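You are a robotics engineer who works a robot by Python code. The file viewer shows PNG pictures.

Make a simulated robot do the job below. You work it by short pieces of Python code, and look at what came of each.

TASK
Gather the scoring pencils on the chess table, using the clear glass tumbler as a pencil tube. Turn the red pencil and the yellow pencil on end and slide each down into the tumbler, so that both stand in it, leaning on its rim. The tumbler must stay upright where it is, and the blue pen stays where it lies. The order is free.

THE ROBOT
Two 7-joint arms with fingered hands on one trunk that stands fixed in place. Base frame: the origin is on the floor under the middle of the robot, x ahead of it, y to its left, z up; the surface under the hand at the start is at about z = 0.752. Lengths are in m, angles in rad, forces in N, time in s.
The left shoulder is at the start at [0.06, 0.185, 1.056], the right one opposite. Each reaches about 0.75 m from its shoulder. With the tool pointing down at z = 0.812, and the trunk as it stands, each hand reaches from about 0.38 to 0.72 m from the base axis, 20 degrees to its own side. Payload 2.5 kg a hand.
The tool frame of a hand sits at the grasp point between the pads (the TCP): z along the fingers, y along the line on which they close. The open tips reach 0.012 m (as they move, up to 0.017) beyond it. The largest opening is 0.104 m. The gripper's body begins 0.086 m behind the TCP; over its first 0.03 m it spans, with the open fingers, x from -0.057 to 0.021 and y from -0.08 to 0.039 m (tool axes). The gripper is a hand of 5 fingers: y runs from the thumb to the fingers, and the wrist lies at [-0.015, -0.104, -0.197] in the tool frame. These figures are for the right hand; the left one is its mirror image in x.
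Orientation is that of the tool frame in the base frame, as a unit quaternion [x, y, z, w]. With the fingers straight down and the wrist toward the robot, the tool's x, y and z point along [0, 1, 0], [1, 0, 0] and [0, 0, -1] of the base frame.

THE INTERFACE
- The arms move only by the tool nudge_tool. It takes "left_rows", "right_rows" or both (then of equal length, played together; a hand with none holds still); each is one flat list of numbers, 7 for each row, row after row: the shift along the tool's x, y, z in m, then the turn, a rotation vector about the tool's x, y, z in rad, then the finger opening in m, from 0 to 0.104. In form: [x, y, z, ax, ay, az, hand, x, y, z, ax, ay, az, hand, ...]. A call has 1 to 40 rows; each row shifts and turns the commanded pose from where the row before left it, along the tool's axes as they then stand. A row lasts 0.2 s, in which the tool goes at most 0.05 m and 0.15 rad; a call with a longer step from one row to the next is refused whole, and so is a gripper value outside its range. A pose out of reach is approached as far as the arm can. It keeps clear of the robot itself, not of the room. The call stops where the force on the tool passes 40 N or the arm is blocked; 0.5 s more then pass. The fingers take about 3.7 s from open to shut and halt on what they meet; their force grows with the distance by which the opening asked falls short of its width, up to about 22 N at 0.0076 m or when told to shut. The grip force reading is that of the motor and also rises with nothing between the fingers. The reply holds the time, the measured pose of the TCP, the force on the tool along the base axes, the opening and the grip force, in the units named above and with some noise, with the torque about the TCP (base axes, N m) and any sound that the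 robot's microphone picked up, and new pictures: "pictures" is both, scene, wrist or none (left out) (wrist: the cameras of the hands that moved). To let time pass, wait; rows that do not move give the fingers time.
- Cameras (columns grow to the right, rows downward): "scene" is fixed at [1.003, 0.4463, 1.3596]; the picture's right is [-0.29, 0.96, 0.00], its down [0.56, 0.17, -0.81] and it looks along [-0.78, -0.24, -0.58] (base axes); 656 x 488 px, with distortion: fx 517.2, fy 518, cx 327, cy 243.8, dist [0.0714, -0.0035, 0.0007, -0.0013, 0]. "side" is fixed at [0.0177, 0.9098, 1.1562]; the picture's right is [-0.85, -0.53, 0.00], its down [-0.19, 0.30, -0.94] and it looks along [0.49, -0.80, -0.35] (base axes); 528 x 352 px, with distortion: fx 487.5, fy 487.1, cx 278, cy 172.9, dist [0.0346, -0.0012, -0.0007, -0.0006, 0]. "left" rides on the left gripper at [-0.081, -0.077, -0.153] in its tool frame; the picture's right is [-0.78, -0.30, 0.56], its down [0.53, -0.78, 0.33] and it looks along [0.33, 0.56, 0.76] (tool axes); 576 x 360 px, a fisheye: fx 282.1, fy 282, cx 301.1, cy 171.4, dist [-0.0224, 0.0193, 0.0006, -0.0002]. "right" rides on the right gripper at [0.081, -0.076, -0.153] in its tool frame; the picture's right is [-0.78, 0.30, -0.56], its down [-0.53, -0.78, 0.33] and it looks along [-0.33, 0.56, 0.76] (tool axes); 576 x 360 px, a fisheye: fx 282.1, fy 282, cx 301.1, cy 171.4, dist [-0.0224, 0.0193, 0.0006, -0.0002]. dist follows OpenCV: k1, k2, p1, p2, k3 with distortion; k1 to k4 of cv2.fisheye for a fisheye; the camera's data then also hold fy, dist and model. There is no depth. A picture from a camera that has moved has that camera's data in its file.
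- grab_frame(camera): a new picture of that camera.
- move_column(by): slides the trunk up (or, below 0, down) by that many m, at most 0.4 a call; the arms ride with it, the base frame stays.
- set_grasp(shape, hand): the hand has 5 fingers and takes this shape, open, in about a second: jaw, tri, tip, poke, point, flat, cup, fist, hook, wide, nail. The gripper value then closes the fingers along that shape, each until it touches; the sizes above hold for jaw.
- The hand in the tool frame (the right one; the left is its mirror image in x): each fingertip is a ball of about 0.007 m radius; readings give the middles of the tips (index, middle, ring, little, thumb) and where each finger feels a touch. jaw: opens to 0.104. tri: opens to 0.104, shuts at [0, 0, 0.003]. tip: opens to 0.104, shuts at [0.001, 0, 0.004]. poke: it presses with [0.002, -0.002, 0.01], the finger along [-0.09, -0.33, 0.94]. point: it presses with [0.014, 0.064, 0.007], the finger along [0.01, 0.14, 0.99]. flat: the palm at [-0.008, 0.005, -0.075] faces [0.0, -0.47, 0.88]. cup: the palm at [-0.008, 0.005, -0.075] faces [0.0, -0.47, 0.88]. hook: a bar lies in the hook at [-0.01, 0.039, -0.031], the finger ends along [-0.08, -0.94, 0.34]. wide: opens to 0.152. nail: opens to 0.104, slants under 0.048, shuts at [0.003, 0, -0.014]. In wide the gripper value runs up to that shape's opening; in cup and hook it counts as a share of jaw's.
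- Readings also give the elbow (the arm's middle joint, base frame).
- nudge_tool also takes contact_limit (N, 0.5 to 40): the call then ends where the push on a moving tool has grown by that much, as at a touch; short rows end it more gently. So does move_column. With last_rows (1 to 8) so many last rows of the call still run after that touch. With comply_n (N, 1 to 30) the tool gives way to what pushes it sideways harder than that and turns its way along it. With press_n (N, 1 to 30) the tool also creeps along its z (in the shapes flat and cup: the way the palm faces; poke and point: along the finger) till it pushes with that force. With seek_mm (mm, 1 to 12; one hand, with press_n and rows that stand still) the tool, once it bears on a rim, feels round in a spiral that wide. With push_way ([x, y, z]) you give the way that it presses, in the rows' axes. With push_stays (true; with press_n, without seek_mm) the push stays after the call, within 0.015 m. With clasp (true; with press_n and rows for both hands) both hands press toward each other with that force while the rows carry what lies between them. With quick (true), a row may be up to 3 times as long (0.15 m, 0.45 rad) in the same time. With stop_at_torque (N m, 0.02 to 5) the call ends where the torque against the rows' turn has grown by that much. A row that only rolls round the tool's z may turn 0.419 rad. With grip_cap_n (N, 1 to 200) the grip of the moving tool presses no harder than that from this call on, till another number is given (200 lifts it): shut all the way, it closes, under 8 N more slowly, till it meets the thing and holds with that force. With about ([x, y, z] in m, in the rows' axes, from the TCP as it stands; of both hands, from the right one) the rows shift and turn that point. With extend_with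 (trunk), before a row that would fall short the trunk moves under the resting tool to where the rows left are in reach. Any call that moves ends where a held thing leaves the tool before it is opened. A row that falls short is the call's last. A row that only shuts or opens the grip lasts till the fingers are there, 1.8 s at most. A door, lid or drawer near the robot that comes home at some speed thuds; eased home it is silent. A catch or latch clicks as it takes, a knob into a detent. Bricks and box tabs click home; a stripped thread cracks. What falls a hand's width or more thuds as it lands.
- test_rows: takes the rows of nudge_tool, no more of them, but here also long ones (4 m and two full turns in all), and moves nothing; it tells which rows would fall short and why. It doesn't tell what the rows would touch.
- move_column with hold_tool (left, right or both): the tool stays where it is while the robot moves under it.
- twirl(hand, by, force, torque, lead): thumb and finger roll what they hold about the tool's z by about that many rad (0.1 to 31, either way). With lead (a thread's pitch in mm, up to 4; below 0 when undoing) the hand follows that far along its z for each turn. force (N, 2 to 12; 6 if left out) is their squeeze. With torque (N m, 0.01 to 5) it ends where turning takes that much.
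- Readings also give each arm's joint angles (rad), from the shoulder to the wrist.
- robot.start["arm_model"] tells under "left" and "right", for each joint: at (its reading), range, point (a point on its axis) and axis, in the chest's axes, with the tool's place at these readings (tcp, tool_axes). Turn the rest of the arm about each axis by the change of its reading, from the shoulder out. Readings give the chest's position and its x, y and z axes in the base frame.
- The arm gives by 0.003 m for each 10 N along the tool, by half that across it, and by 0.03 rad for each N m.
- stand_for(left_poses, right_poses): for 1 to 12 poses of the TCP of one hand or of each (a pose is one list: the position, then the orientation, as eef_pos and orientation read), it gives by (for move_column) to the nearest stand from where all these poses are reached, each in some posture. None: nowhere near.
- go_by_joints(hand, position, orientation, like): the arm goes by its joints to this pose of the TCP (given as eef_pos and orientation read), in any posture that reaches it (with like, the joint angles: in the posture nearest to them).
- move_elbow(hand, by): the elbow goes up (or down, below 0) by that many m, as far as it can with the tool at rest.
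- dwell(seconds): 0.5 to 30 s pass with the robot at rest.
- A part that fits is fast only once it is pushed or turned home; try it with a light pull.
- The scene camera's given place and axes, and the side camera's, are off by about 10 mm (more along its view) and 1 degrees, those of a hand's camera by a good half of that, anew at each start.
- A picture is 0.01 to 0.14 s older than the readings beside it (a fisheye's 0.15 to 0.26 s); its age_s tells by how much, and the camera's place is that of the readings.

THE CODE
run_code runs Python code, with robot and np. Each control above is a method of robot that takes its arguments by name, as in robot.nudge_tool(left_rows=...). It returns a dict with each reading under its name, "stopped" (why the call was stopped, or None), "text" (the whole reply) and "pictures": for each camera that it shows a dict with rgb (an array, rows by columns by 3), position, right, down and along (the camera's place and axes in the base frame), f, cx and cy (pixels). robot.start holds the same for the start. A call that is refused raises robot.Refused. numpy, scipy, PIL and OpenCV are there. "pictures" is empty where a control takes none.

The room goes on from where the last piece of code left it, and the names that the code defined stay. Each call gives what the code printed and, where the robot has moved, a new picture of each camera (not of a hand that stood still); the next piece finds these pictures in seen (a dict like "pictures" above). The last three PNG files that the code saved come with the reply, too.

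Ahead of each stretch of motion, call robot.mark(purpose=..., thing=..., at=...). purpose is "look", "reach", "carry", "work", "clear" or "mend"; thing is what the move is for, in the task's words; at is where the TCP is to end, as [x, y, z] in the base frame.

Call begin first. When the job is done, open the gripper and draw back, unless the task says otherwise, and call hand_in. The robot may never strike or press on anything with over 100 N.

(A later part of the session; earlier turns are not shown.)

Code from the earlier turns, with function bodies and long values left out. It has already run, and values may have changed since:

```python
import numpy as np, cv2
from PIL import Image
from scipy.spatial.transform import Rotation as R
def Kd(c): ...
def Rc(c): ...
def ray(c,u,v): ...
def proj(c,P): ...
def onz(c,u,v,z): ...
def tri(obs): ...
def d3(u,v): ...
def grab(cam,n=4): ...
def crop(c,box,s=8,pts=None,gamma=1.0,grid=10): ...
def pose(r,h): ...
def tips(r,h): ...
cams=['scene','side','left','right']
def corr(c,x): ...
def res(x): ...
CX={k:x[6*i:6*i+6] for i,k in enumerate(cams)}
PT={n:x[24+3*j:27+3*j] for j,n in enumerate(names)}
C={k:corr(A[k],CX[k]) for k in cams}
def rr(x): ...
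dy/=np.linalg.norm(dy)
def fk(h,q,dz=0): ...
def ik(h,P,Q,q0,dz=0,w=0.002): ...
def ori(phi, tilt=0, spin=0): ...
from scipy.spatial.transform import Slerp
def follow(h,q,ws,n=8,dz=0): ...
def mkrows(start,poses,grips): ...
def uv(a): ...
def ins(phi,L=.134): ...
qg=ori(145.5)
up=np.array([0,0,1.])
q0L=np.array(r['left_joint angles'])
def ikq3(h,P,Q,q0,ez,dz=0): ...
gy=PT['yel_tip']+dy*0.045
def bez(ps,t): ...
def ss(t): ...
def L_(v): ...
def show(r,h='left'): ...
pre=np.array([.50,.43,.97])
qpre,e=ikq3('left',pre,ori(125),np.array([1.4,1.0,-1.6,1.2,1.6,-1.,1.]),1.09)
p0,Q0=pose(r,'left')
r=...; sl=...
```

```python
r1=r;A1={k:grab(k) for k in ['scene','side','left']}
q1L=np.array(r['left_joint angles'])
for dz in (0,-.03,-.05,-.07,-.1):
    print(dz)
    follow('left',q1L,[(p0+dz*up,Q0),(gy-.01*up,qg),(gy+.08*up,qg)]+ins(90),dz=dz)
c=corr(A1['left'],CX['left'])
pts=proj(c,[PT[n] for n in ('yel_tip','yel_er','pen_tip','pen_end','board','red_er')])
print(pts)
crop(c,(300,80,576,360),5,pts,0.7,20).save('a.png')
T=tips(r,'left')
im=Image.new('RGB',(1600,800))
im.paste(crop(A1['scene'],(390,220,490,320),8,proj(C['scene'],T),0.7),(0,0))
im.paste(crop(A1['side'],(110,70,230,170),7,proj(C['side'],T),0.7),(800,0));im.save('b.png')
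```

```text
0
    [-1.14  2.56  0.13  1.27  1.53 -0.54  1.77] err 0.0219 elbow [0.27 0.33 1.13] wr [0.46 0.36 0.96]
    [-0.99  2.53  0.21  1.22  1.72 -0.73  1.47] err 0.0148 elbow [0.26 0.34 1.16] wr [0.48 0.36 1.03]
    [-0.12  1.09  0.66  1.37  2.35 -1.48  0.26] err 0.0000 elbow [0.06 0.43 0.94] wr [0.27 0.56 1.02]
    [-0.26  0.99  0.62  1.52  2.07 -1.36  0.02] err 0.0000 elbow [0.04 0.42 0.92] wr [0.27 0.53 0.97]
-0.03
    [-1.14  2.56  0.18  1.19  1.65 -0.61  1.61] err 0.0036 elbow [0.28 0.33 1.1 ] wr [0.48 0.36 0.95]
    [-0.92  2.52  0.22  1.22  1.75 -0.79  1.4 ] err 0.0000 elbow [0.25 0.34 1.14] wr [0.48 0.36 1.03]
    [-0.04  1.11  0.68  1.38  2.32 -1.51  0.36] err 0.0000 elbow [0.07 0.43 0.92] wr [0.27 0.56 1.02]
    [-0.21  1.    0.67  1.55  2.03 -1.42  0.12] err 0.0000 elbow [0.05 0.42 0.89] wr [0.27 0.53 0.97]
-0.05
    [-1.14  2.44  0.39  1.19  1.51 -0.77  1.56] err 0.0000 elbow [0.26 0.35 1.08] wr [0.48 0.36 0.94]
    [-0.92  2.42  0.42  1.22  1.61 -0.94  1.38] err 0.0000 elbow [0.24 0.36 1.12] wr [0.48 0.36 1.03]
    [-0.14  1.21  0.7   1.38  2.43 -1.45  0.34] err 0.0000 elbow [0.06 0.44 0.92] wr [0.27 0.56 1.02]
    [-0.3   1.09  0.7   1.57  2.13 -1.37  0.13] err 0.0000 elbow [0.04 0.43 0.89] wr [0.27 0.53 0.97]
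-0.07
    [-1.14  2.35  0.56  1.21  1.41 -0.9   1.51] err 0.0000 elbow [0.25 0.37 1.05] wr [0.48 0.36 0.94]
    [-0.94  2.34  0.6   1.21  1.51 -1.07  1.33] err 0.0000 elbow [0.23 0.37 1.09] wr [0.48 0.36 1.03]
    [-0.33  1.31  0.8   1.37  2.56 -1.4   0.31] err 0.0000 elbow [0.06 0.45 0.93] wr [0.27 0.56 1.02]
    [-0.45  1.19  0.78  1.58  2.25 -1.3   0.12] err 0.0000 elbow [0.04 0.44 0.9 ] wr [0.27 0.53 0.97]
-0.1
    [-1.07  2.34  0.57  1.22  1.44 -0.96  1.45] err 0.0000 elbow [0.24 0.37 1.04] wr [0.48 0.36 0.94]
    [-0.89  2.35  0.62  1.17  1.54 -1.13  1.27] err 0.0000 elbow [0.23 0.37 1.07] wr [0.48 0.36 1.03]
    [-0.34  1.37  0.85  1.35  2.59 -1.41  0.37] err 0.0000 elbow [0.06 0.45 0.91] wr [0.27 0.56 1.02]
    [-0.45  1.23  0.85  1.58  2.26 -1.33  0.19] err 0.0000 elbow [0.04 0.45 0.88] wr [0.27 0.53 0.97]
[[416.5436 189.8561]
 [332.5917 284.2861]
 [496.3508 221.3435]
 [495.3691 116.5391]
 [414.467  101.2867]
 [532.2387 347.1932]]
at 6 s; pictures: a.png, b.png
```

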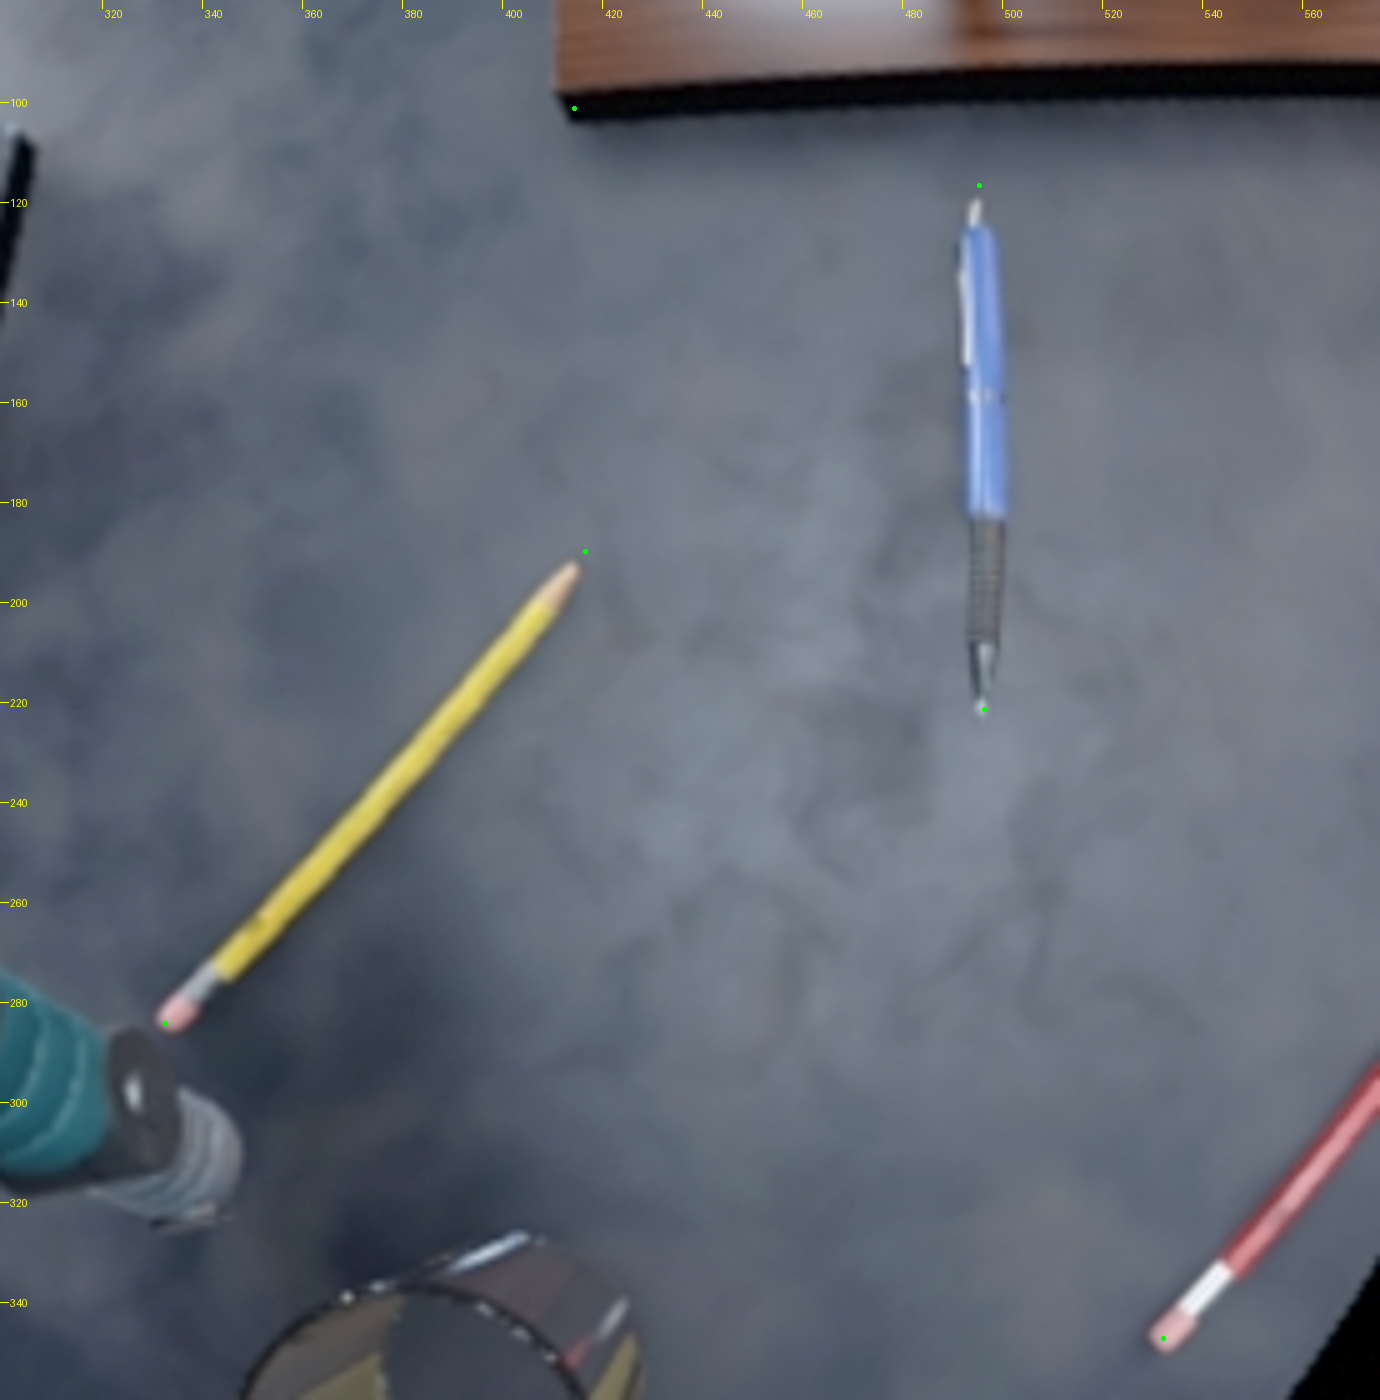

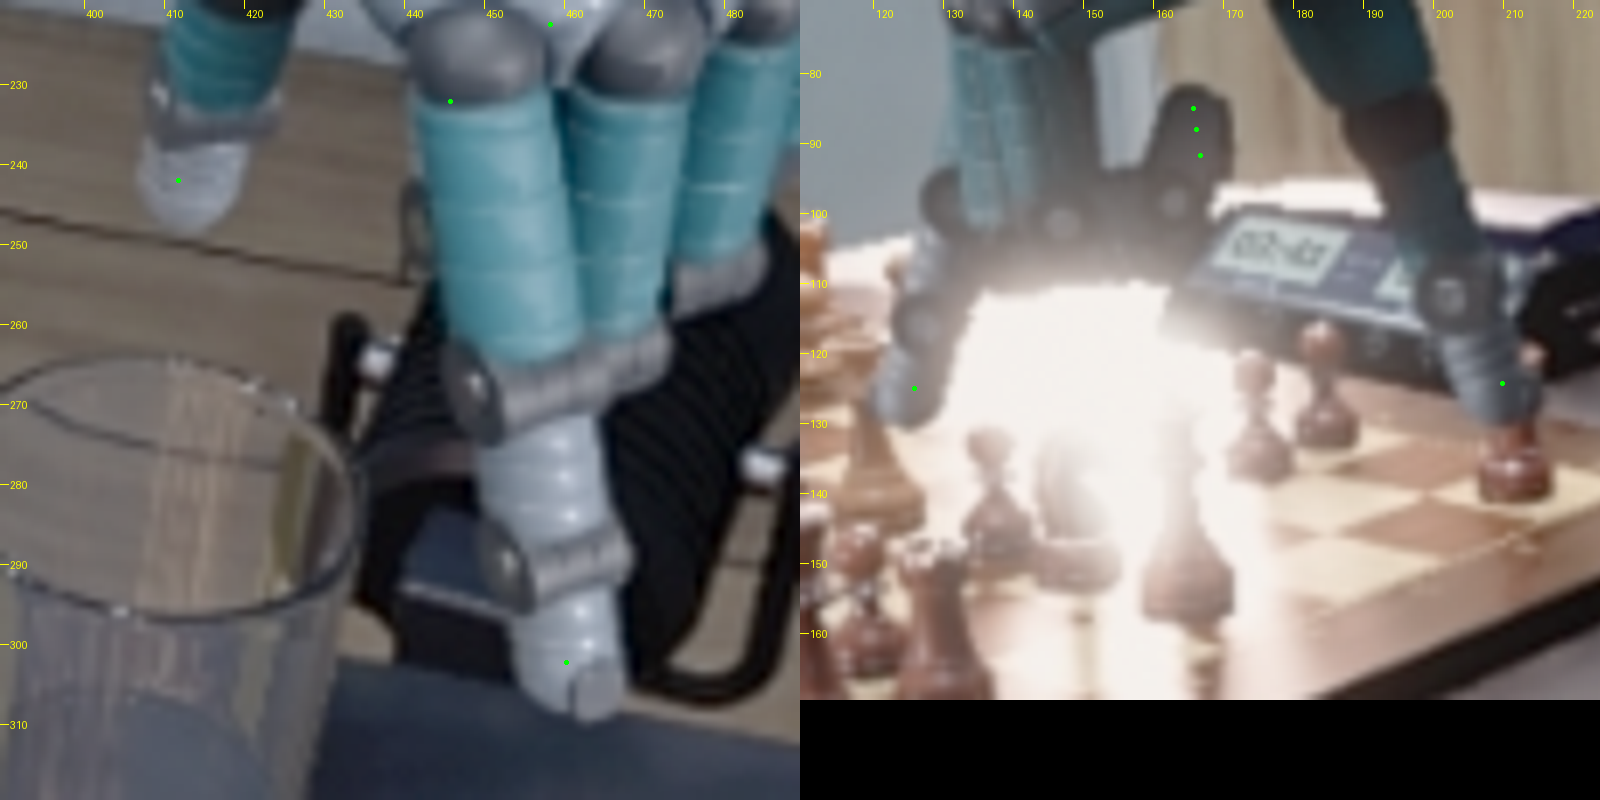

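```python
robot.mark(purpose='reach',thing='yellow pencil',at=L_(gy))
r=robot.move_column(by=-0.065);show(r)
p0,Q0=pose(r,'left')
sl=Slerp([0,1],R.concatenate([Q0,qg]));end=gy+.025*up;n=15
ts=np.linspace(0,1,n+1)[1:]
W=[(bez([p0,end+.06*up,end],ss(t)),sl(ss(t*1.25))) for t in ts]
gs=[.1035+(.02-.1035)*min(1,t) for t in ts]
t=robot.test_rows(left_rows=mkrows((p0,Q0),W+[(gy-.014*up,qg)],gs+[.02]));print(t['text'])
if 'every row' in t['text']:
    r=robot.nudge_tool(left_rows=mkrows((p0,Q0),W,gs));show(r);cmd=W[-1];print(cmd[0],cmd[1].as_quat())
```

```text
stopped None t 7.2
   left_eef_pos [0.4992, 0.4296, 0.9059]
   left_orientation [0.462, 0.887, 0.0, -0.001]
   left_force [0.2, 0.3, -0.3]
   left_moment [0.03, 0.0, -0.02]
   left_gripper_width 0.104
   left_gripper_force 0.1
   left_shape nail
   left_fingertips [[0.0, 0.0579, 0.0022], [0.0093, -0.0043, -0.0468], [0.025, -0.0067, -0.055], [0.0367, -0.0087, -0.0612], [-0.0008, -0.0595, 0.0023]]
   left_joint angles [-0.56, 2.077, 0.579, 1.508, 1.485, -1.136, 0.942]
   left_elbow [0.1501, 0.4175, 1.1022]
   chest position [0.0038, 0.0019, 0.9903]
every row is in reach
left fingertips at the last pose, as now bent (base frame): [[0.584, 0.485, 0.739], [0.542, 0.439, 0.788], [0.527, 0.446, 0.796], [0.516, 0.45, 0.802], [0.517, 0.388, 0.739]]
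stopped None t 10.7
   left_eef_pos [0.5509, 0.4369, 0.7805]
   left_orientation [0.296, 0.955, -0.001, 0.0]
   left_force [-0.5, -0.4, 0.3]
   left_moment [0.01, -0.04, -0.01]
   left_gripper_width 0.0231
   left_gripper_force 0.1
   left_shape nail
   left_fingertips [[-0.0031, 0.0163, -0.0142], [0.0093, -0.0043, -0.0468], [0.025, -0.0067, -0.055], [0.0365, -0.0085, -0.0624], [-0.0017, -0.0197, -0.0159]]
   left_joint angles [-1.047, 2.342, 0.555, 1.244, 1.44, -0.953, 1.468]
   left_elbow [0.2419, 0.3712, 1.0754]
   left joints allow a turn about the tool's z of [0.873, -0.349]
   chest position [0.0047, 0.0022, 0.991]
[0.5502 0.437  0.781 ] [0.2965 0.955  0.     0.    ]
at 11 s; pictures: scene, right, left, side
```

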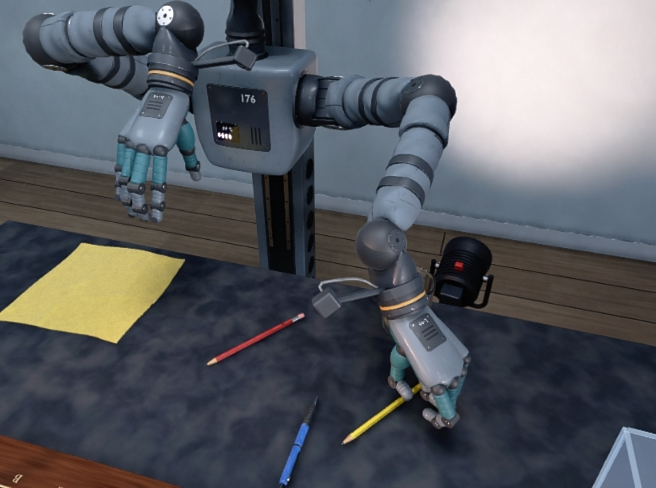

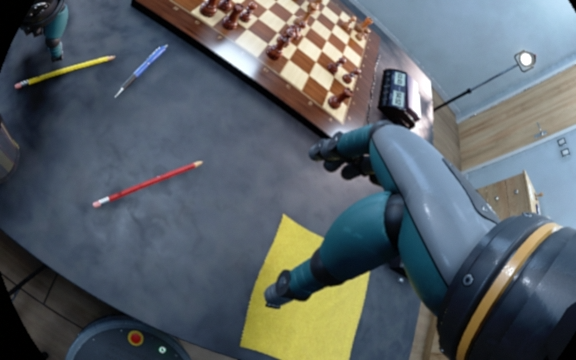

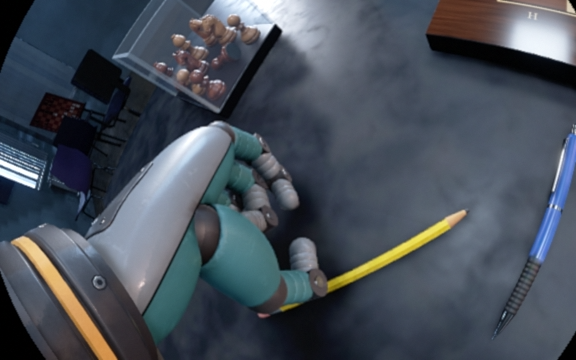

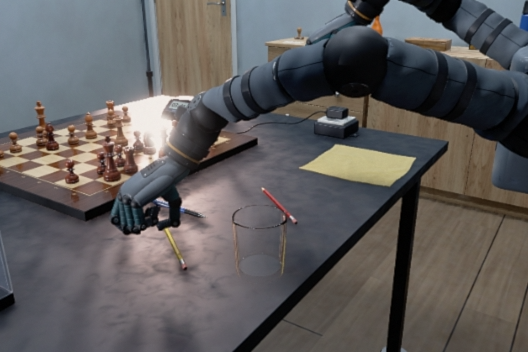

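```python
print(r['text'])
r2=r;A2={k:corr(grab(k),CX[k]) for k in cams}
T=tips(r,'left');allp=np.array(list(PT.values()))
crop(A2['left'],(230,110,576,360),5,proj(A2['left'],np.vstack([T,allp[2:6]])),0.7,20).save('a.png')
crop(A2['scene'],(190,290,500,488),5,proj(A2['scene'],np.vstack([T,allp])),0.7,20).save('b.png')
im=Image.new('RGB',(1500,1700))
im.paste(crop(A2['side'],(100,160,310,300),7,proj(A2['side'],np.vstack([T,allp])),0.7),(0,0))
im.paste(crop(A2['right'],(0,20,210,120),7,proj(A2['right'],np.vstack([T,allp])),0.7),(0,990));im.save('c.png')
```

```text
time_s: 10.7
left_eef_pos: [0.5509, 0.4369, 0.7805]
left_orientation: [0.296, 0.955, -0.001, 0.0]
left_force: [-0.5, -0.4, 0.3]
left_moment: [0.01, -0.04, -0.01]
left_gripper_width: 0.0231
left_gripper_force: 0.1
left_shape: nail
left_fingertips: [[-0.0031, 0.0163, -0.0142], [0.0093, -0.0043, -0.0468], [0.025, -0.0067, -0.055], [0.0365, -0.0085, -0.0624], [-0.0017, -0.0197, -0.0159]]
left_joint angles: [-1.047, 2.342, 0.555, 1.244, 1.44, -0.953, 1.468]
left_elbow: [0.2419, 0.3712, 1.0754]
right_eef_pos: [0.4418, 0.0554, 0.9762]
right_orientation: [0.707, 0.707, -0.001, 0.0]
right_force: [-0.7, -0.3, -0.1]
right_moment: [0.02, 0.0, -0.01]
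right_gripper_width: 0.1035
right_gripper_force: 0.1
right_shape: jaw
right_fingertips: [[0.0058, 0.0586, 0.0026], [-0.0102, 0.0594, 0.0039], [-0.0284, 0.0584, -0.0002], [-0.0427, 0.0576, -0.0188], [-0.0006, -0.0579, 0.0021]]
right_joint angles: [2.07, 0.162, -1.459, 1.581, -1.717, 1.658, -1.737]
right_elbow: [0.2954, -0.2078, 1.1215]
left joints allow a turn about the tool's z of: [0.873, -0.349]
trunk travel left (down, up): [-0.545, 0.305]
chest position: [0.0047, 0.0022, 0.991]
chest axes: [[1.0, 0.0, -0.0042], [0.0, 1.0, -0.0019], [0.0042, 0.0019, 1.0]]
at 11 s; pictures: a.png, b.png, c.png
```

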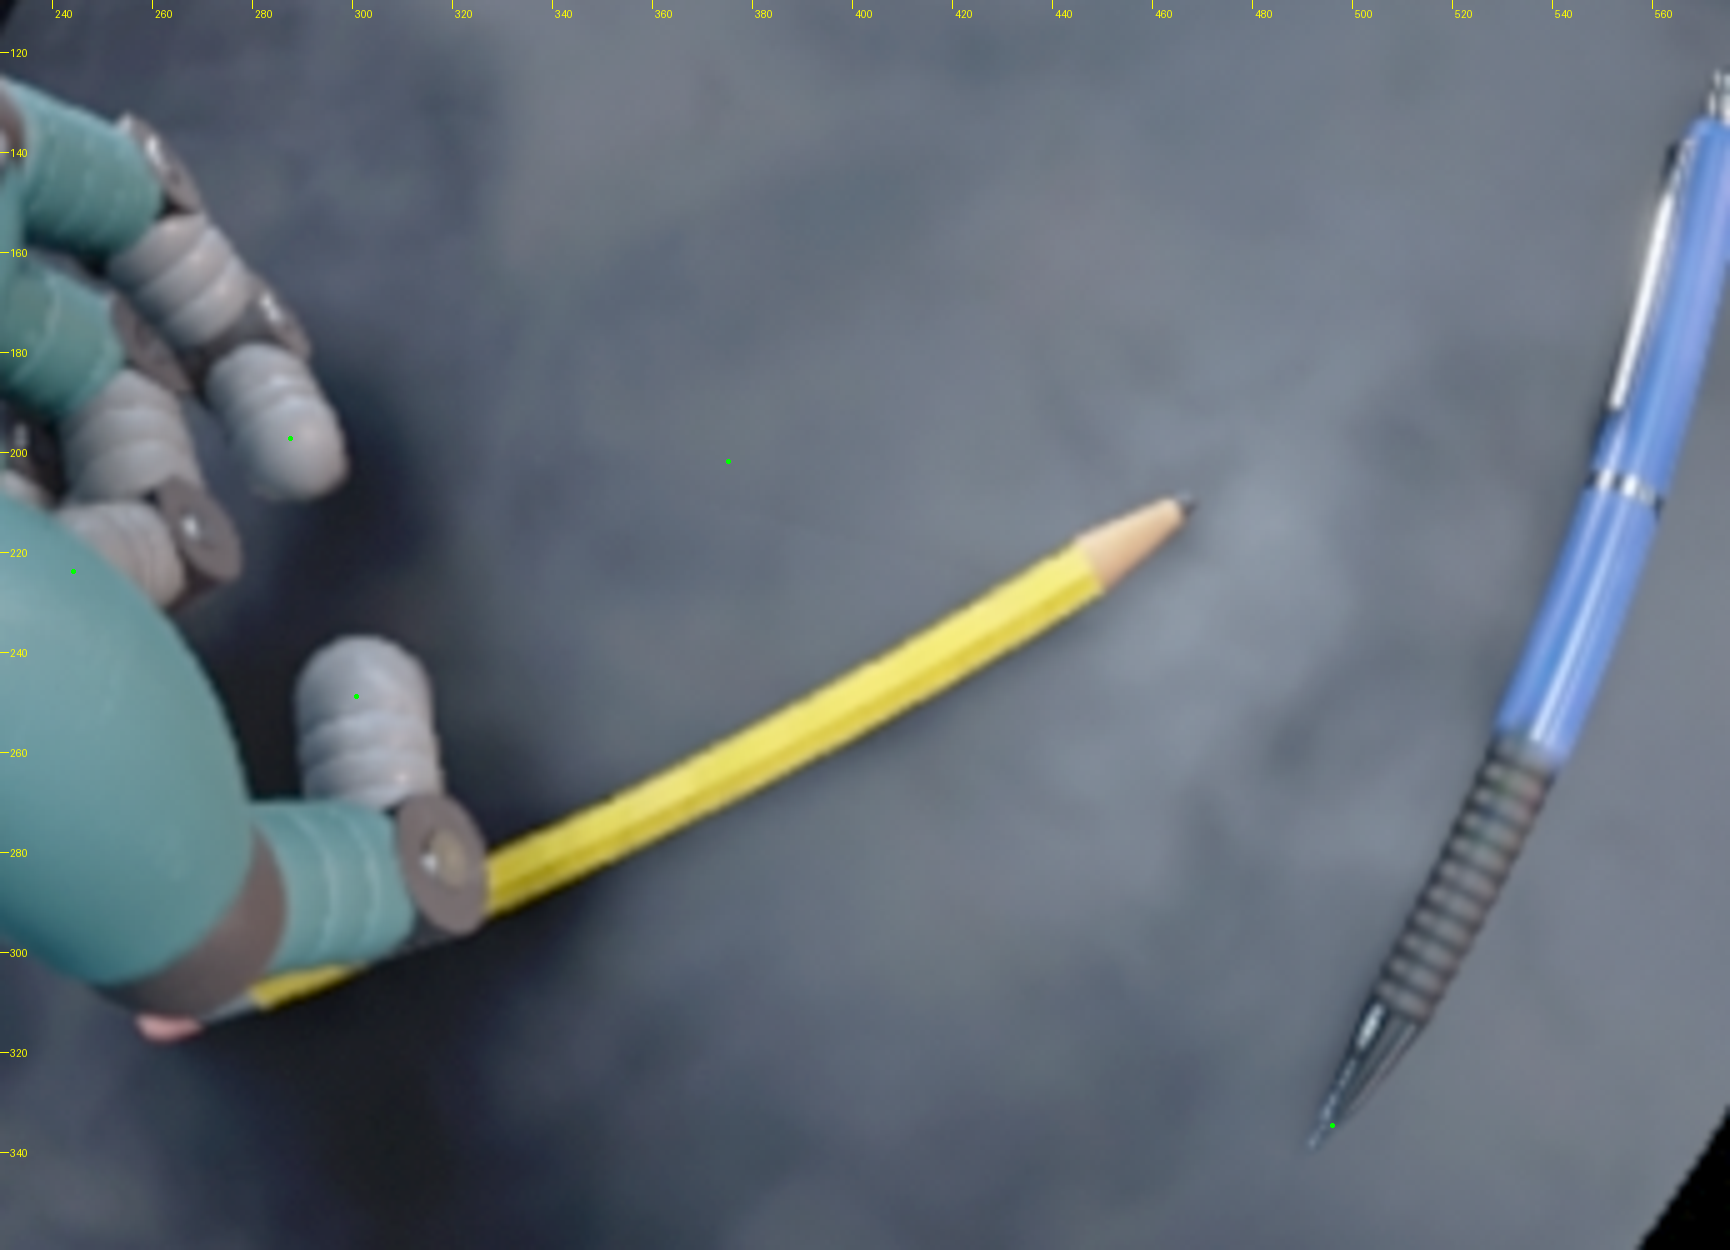

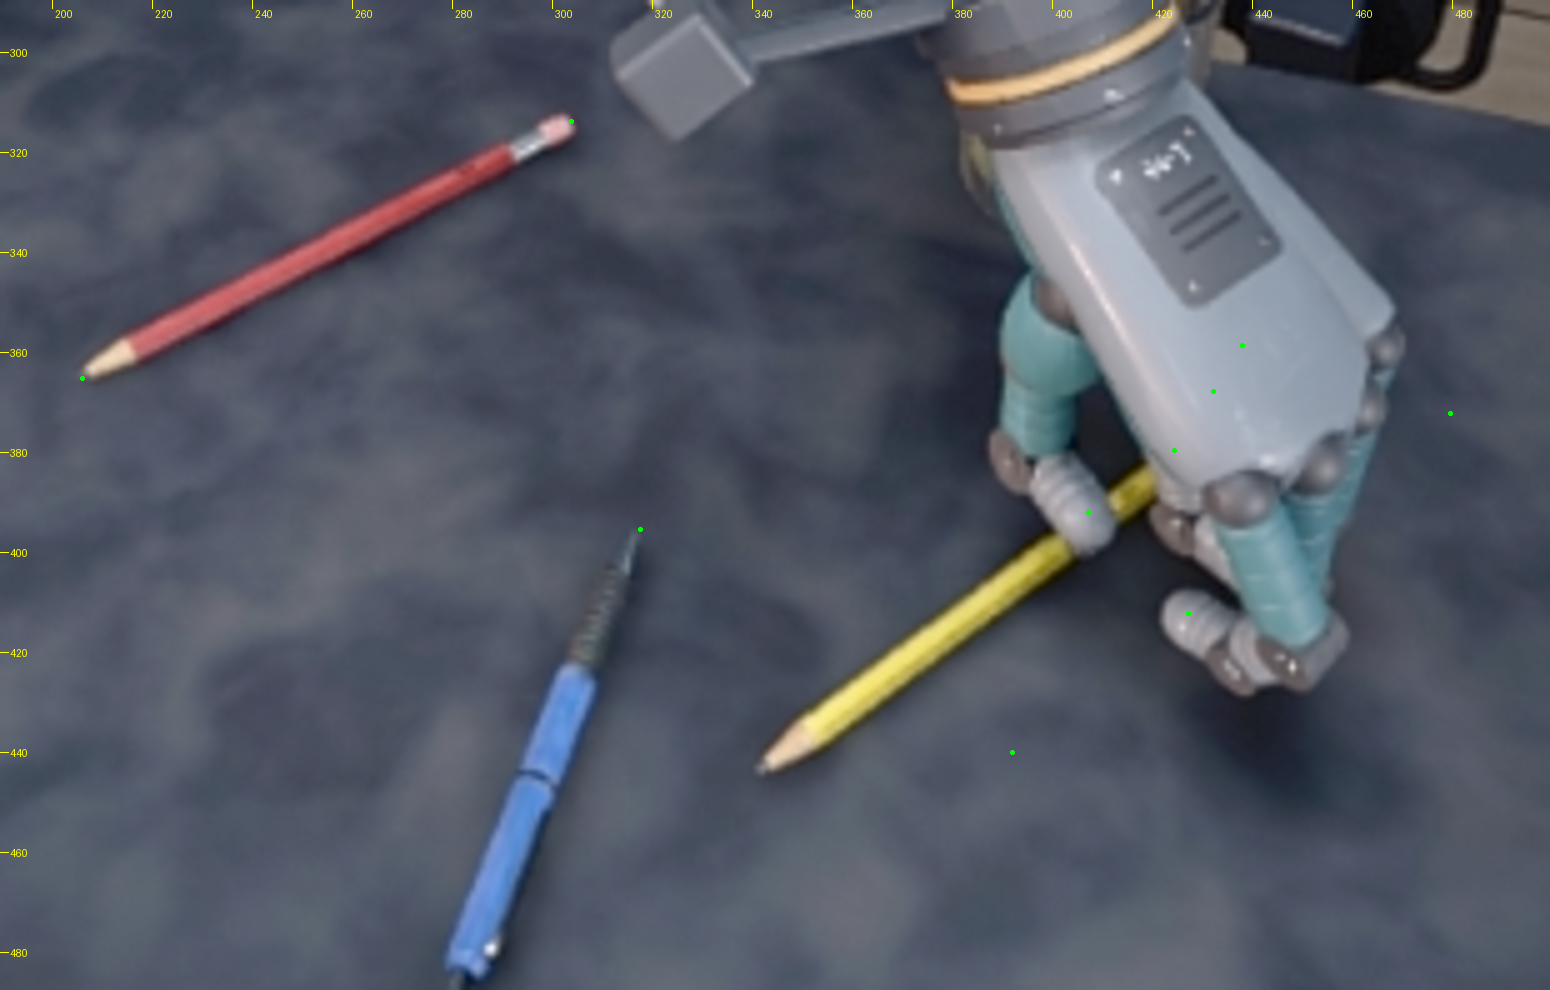

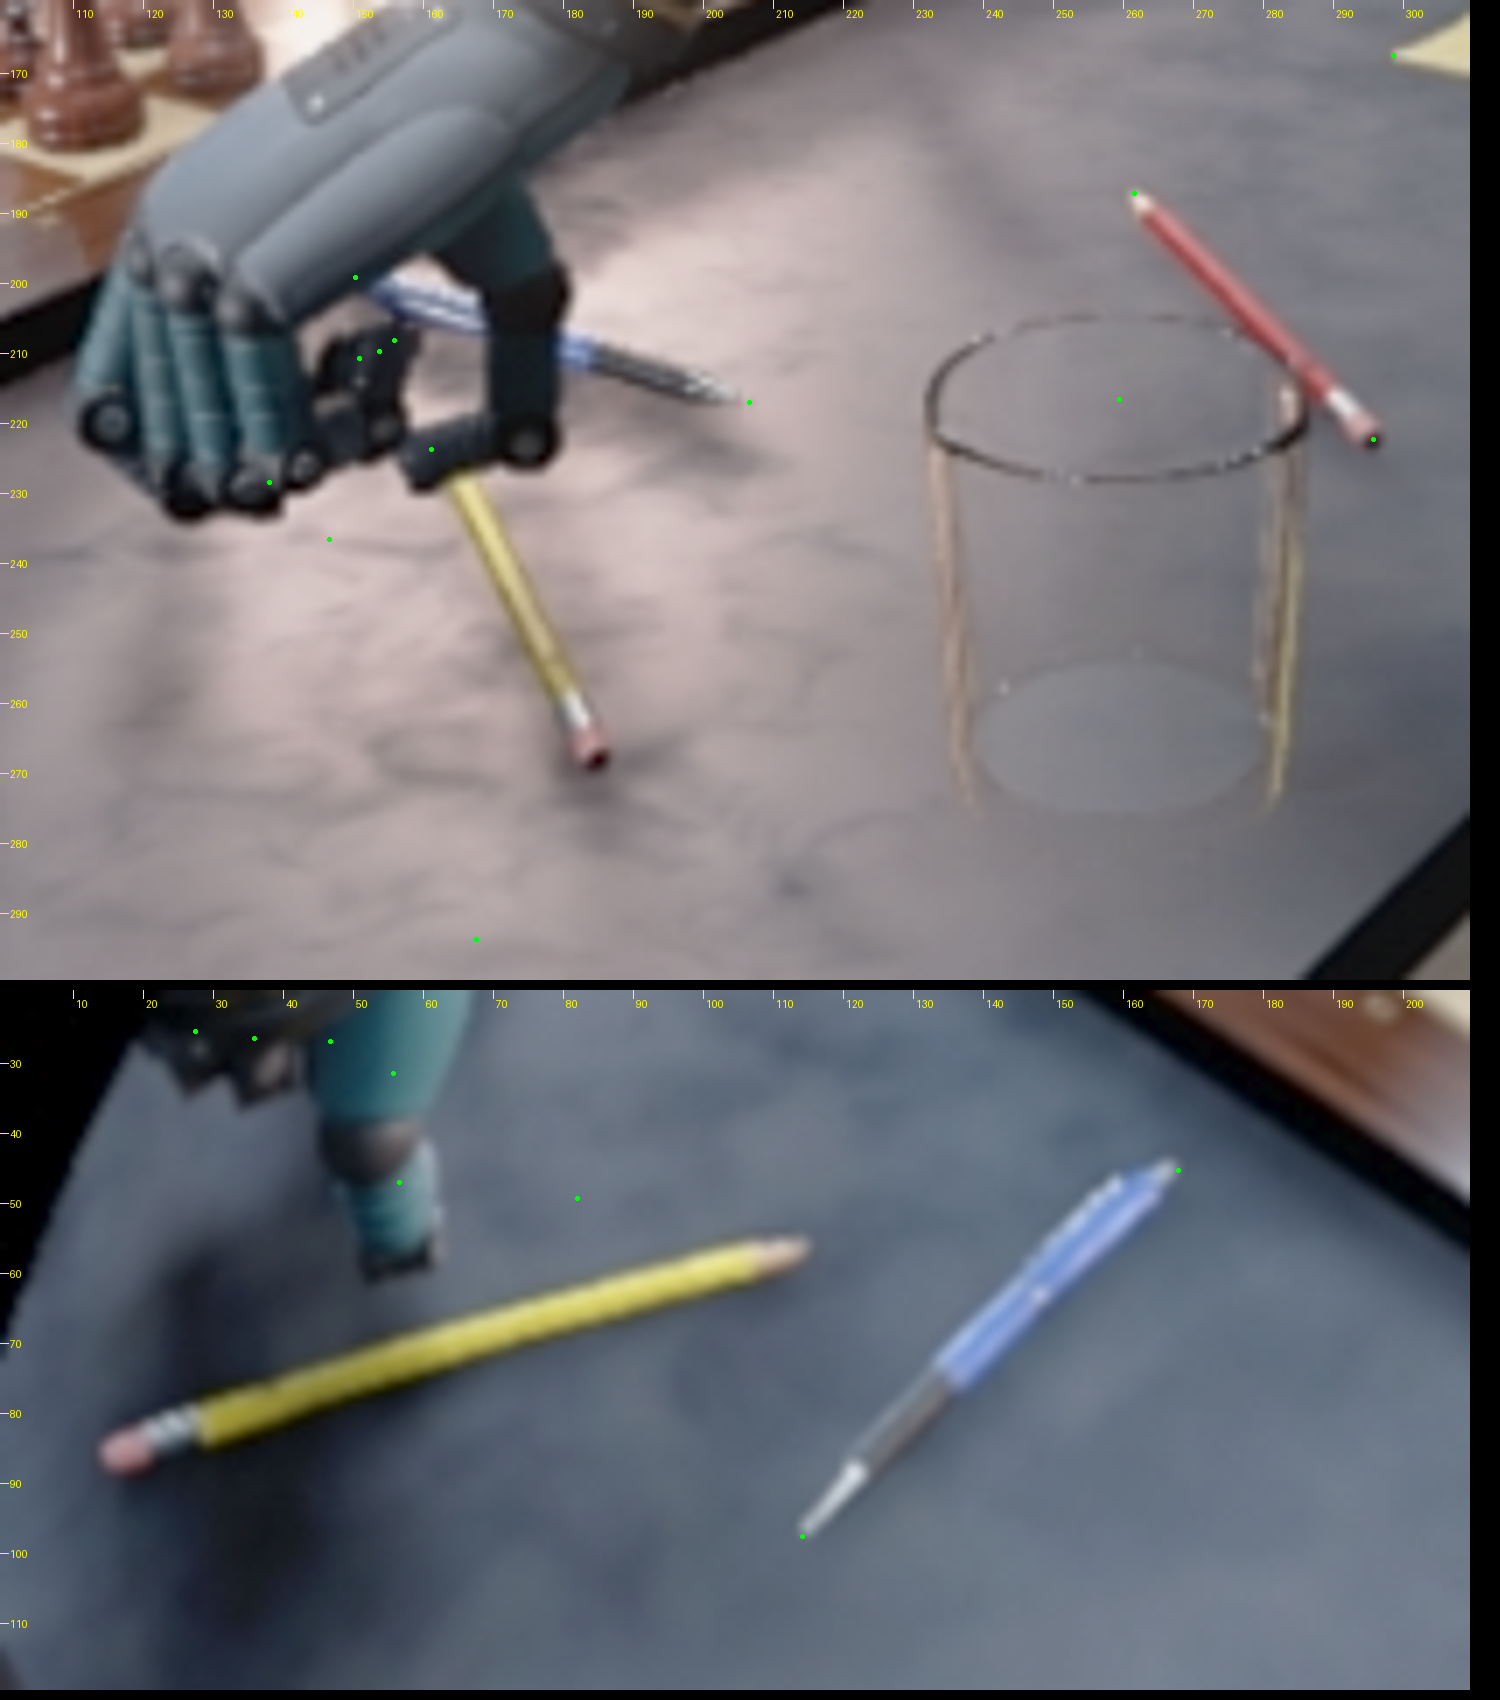

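```python
def cp(o,s,u,v): return (o[0]+u/s-.5,o[1]+v/s-.5)
O2={'tip':[('left',cp((230,110),5,1197,502)),('scene',cp((190,290),5,757,772)),('right',cp((0,20),7,815,1245-990))],
'cone':[('left',cp((230,110),5,1090,565)),('scene',cp((190,290),5,812,734)),('right',cp((0,20),7,757,1258-990))],
'er':[('side',cp((100,160),7,595,757)),('right',cp((0,20),7,103,1455-990))]}
for n,o in O2.items():
    print(n,tri([(A2[k],*p) for k,p in o]))
    for k,p in o: print('  ',k,onz(A2[k],*p,.756))
for p in [(490,887),(700,777),(900,668),(255,997)]: print(onz(A2['left'],*cp((230,110),5,*p),.756))
print(onz(A2['left'],*cp((230,110),5,1310,1148),.756),PT['pen_tip'])
print(onz(A2['scene'],*cp((190,290),5,1135,487),.756))
```

```text
tip [0.6107 0.3513 0.7571]
   left [0.6076 0.3513 0.756 ]
   scene [0.612  0.3508 0.756 ]
   right [0.6141 0.3534 0.756 ]
cone [0.5978 0.3606 0.7581]
   left [0.5952 0.3604 0.756 ]
   scene [0.5976 0.3614 0.756 ]
   right [0.602  0.3619 0.756 ]
er [0.466  0.4517 0.7578]
   side [0.4672 0.4498 0.756 ]
   right [0.4671 0.4536 0.756 ]
[0.5201 0.4111 0.756 ]
[0.5489 0.393  0.756 ]
[0.5735 0.3765 0.756 ]
[0.4826 0.4346 0.756 ]
[0.547  0.3007 0.756 ] [0.5504 0.2998 0.756 ]
[0.4956 0.4287 0.756 ]
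at 11 s; pictures: none, as the robot has not moved
```

```python
qg=ori(146);gy=np.array([.5752,.3759,.756])
end=gy-qg.apply([-.0024,-.0015,0]);end[2]=.756
robot.mark(purpose='reach',thing='yellow pencil',at=L_(end))
p0,Q0=cmd;sl=Slerp([0,1],R.concatenate([Q0,qg]));ts=np.linspace(0,1,8)[1:]
W=[(bez([p0,end+.022*up,end],ss(t)),sl(ss(t))) for t in ts]
t=robot.test_rows(left_rows=mkrows(cmd,W+[(end-.014*up,qg)],.02));print(t['text'])
if 'every row' in t['text']:
    r=robot.nudge_tool(left_rows=mkrows(cmd,W,.02));show(r);cmd=W[-1];print(cmd[0],cmd[1].as_quat())
    A3={k:corr(grab(k),CX[k]) for k in ('left','scene','side')}
    T=tips(r,'left');m=(T[0]+T[4])/2;m[2]=.756
    ln=np.array([m+uv(146)*s for s in np.linspace(-.04,.04,9)])
    crop(A3['left'],(230,140,420,320),7,proj(A3['left'],np.vstack([T,ln])),0.7,20).save('a.png')
    crop(A3['scene'],(310,370,440,470),8,proj(A3['scene'],np.vstack([T,ln])),0.7,20).save('b.png')
```

```text
left hand would fall short: row 8 (row 8: joint 1, 2 at its end (1 is at the shoulder); short by 0.004 m and 0.0 rad; another posture of the arm reaches the last pose; with extend_with the robot looks for a place from which the rows are in reach)
left fingertips at the last pose, as now bent (base frame): [[0.587, 0.391, 0.755], [0.565, 0.38, 0.788], [0.551, 0.387, 0.796], [0.541, 0.392, 0.803], [0.566, 0.361, 0.756]]
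at 11 s; pictures: scene, side
```

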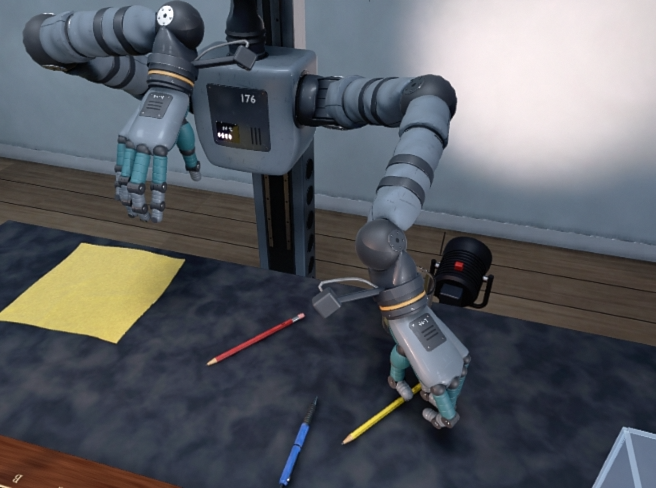

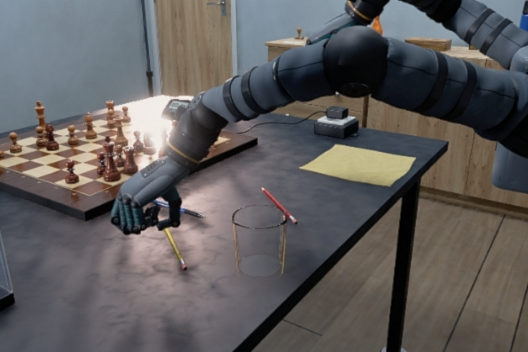

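```python
r=robot.move_column(by=-0.018);show(r)
cmd=(cmd[0]-.018*up,cmd[1])
p0,Q0=cmd;sl=Slerp([0,1],R.concatenate([Q0,qg]));ts=np.linspace(0,1,8)[1:]
W=[(bez([p0,end+.007*up,end],ss(t)),sl(ss(t))) for t in ts]
t=robot.test_rows(left_rows=mkrows(cmd,W+[(end-.014*up,qg)],.02));print(t['text'])
if 'every row' in t['text']:
    r=robot.nudge_tool(left_rows=mkrows(cmd,W,.02));show(r);cmd=W[-1];print(cmd[0],cmd[1].as_quat())
    A3={k:corr(grab(k),CX[k]) for k in ('left','scene','side')}
    T=tips(r,'left');m=(T[0]+T[4])/2;m[2]=.756
    ln=np.array([m+uv(146)*s for s in np.linspace(-.04,.04,9)])
    crop(A3['left'],(230,140,420,320),7,proj(A3['left'],np.vstack([T,ln])),0.7,20).save('a.png')
    crop(A3['scene'],(310,370,440,470),8,proj(A3['scene'],np.vstack([T,ln])),0.7,20).save('b.png')
```

```text
stopped None t 11.6
   left_eef_pos [0.5503, 0.4358, 0.763]
   left_orientation [0.296, 0.955, -0.001, 0.0]
   left_force [-0.9, -0.1, 0.0]
   left_moment [-0.01, 0.02, 0.0]
   left_gripper_width 0.0198
   left_gripper_force 0.0
   left_shape nail
   left_fingertips [[-0.0031, 0.0163, -0.0142], [0.0093, -0.0043, -0.0468], [0.025, -0.0067, -0.055], [0.0365, -0.0085, -0.0624], [-0.0017, -0.0182, -0.0148]]
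   left_joint angles [-1.045, 2.339, 0.557, 1.246, 1.438, -0.956, 1.468]
   left_elbow [0.2392, 0.3728, 1.0563]
   chest position [0.0047, 0.0012, 0.9727]
every row is in reach
left fingertips at the last pose, as now bent (base frame): [[0.587, 0.391, 0.755], [0.566, 0.38, 0.788], [0.551, 0.387, 0.796], [0.541, 0.392, 0.803], [0.567, 0.363, 0.756]]
stopped None t 13.1
   left_eef_pos [0.5771, 0.3769, 0.7559]
   left_orientation [0.291, 0.957, -0.002, 0.001]
   left_force [-1.2, 0.1, 0.2]
   left_moment [-0.04, 0.01, -0.01]
   left_gripper_width 0.0199
   left_gripper_force 0.0
   left_shape nail
   left_fingertips [[-0.0031, 0.0163, -0.0142], [0.0093, -0.0043, -0.0468], [0.025, -0.0067, -0.055], [0.0365, -0.0085, -0.0624], [-0.0017, -0.0182, -0.0148]]
   left_joint angles [-1.122, 2.501, 0.604, 1.201, 1.478, -1.005, 1.581]
   left_elbow [0.2699, 0.3371, 1.0547]
   left joints allow a turn about the tool's z of [0.873, 0.0]
   chest position [0.005, 0.0009, 0.9728]
[0.574  0.3785 0.756 ] [0.2924 0.9563 0.     0.    ]
at 13 s; pictures: scene, right, left, side, a.png, b.png
```

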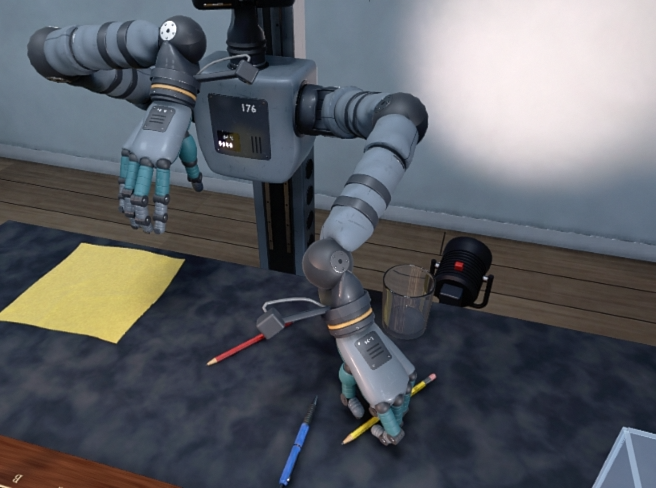

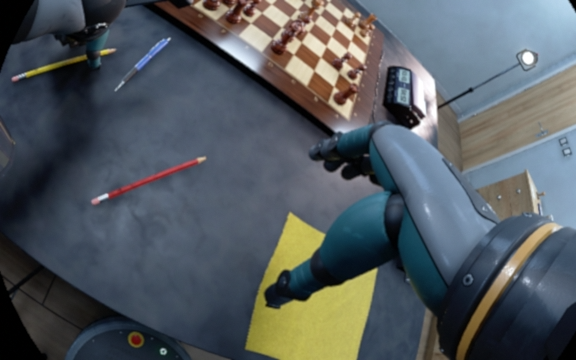

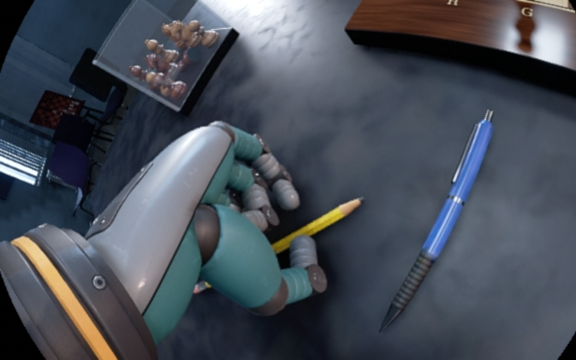

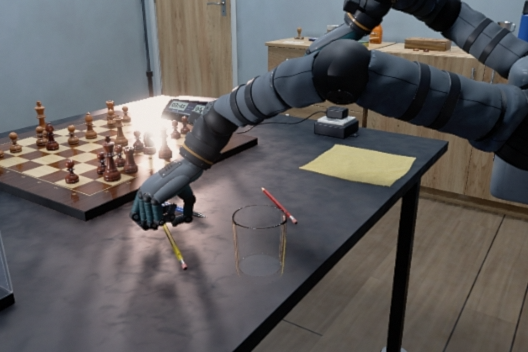

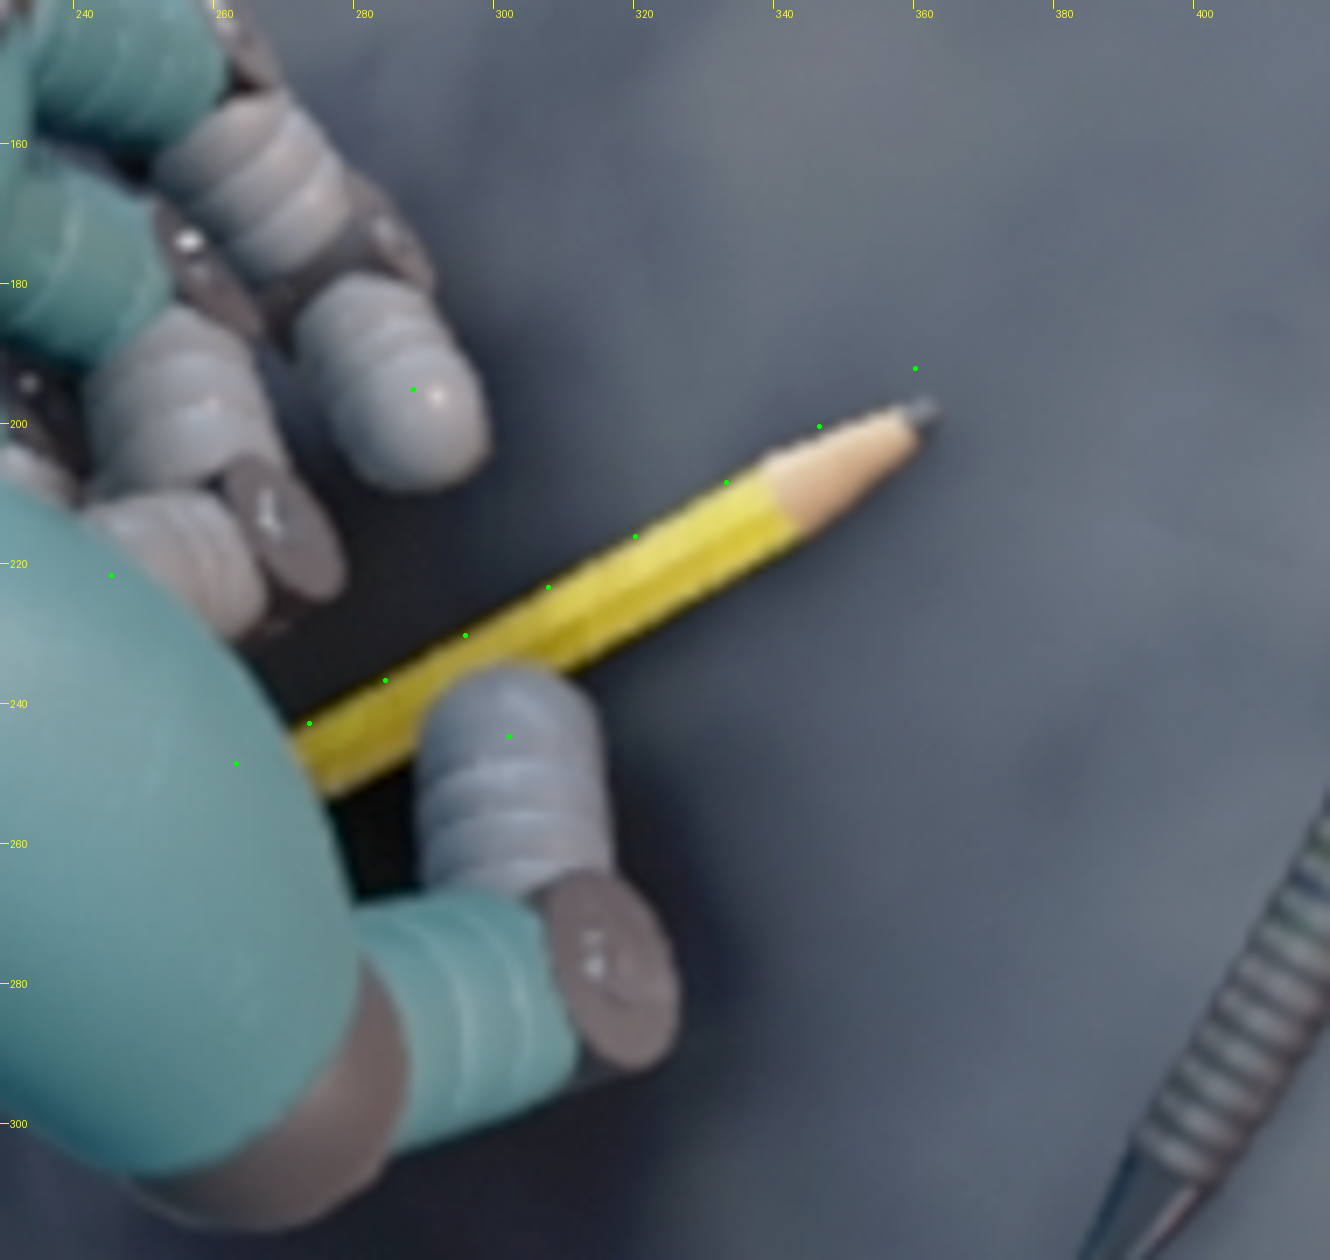

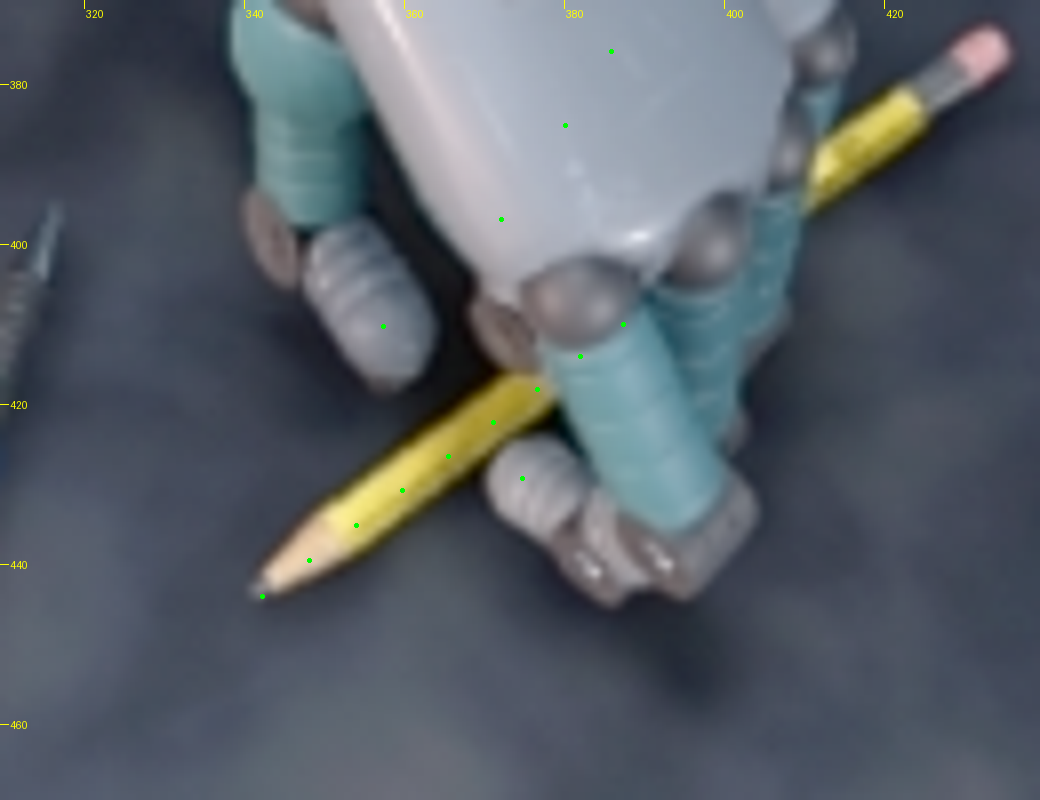

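```python
robot.mark(purpose='reach',thing='yellow pencil',at=[.574,.377,.747])
rows=[.0015,-.001,0,0,0,0,.02]*2+[0,0,0,0,0,0,.02]*4
r=robot.nudge_tool(left_rows=rows,press_n=3);print(r['text'][:900])
if r['left_force'][2]>1.5 and r['left_eef_pos'][2]<.7505:
    r=robot.nudge_tool(left_rows=[0,0,0,0,0,0,0]*3,press_n=3,grip_cap_n=5);show(r)
    c=corr(grab('left'),CX['left'])
    crop(c,(230,140,420,320),6,proj(c,tips(r,'left')),0.7,20).save('a.png')
```

```text
time_s: 14.6
left_eef_pos: [0.5719, 0.3791, 0.7473]
left_orientation: [0.292, 0.957, -0.002, 0.0]
left_force: [0.0, 0.2, 0.3]
left_mean force: [-0.06, 0.03, -0.13]
left_moment: [0.04, 0.02, 0.0]
left_gripper_width: 0.0199
left_gripper_force: 0.0
left_shape: nail
left_fingertips: [[-0.0031, 0.0163, -0.0142], [0.0093, -0.0043, -0.0468], [0.025, -0.0067, -0.055], [0.0365, -0.0085, -0.0624], [-0.0017, -0.0182, -0.0148]]
left_joint angles: [-1.129, 2.492, 0.593, 1.222, 1.461, -0.99, 1.606]
left_elbow: [0.268, 0.338, 1.0505]
right_eef_pos: [0.4423, 0.0561, 0.9579]
right_orientation: [0.707, 0.707, -0.001, 0.0]
right_force: [0.0, -0.2, -0.2]
right_mean force: [0.12, 0.05, -0.06]
right_moment: [0.03, -0.04, 0.0]
right_gripper_width: 0.1035
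right_gripper_force: 0.1
right_shape: jaw
right_fingertips: [[0.0058, 0.0586, 0.0026], [-0.0102, 0.0594, 0.0039], [-0.0284, 0.0584, -0.0002], [-0.0427, 0.0576
at 15 s; pictures: scene, left, side
```

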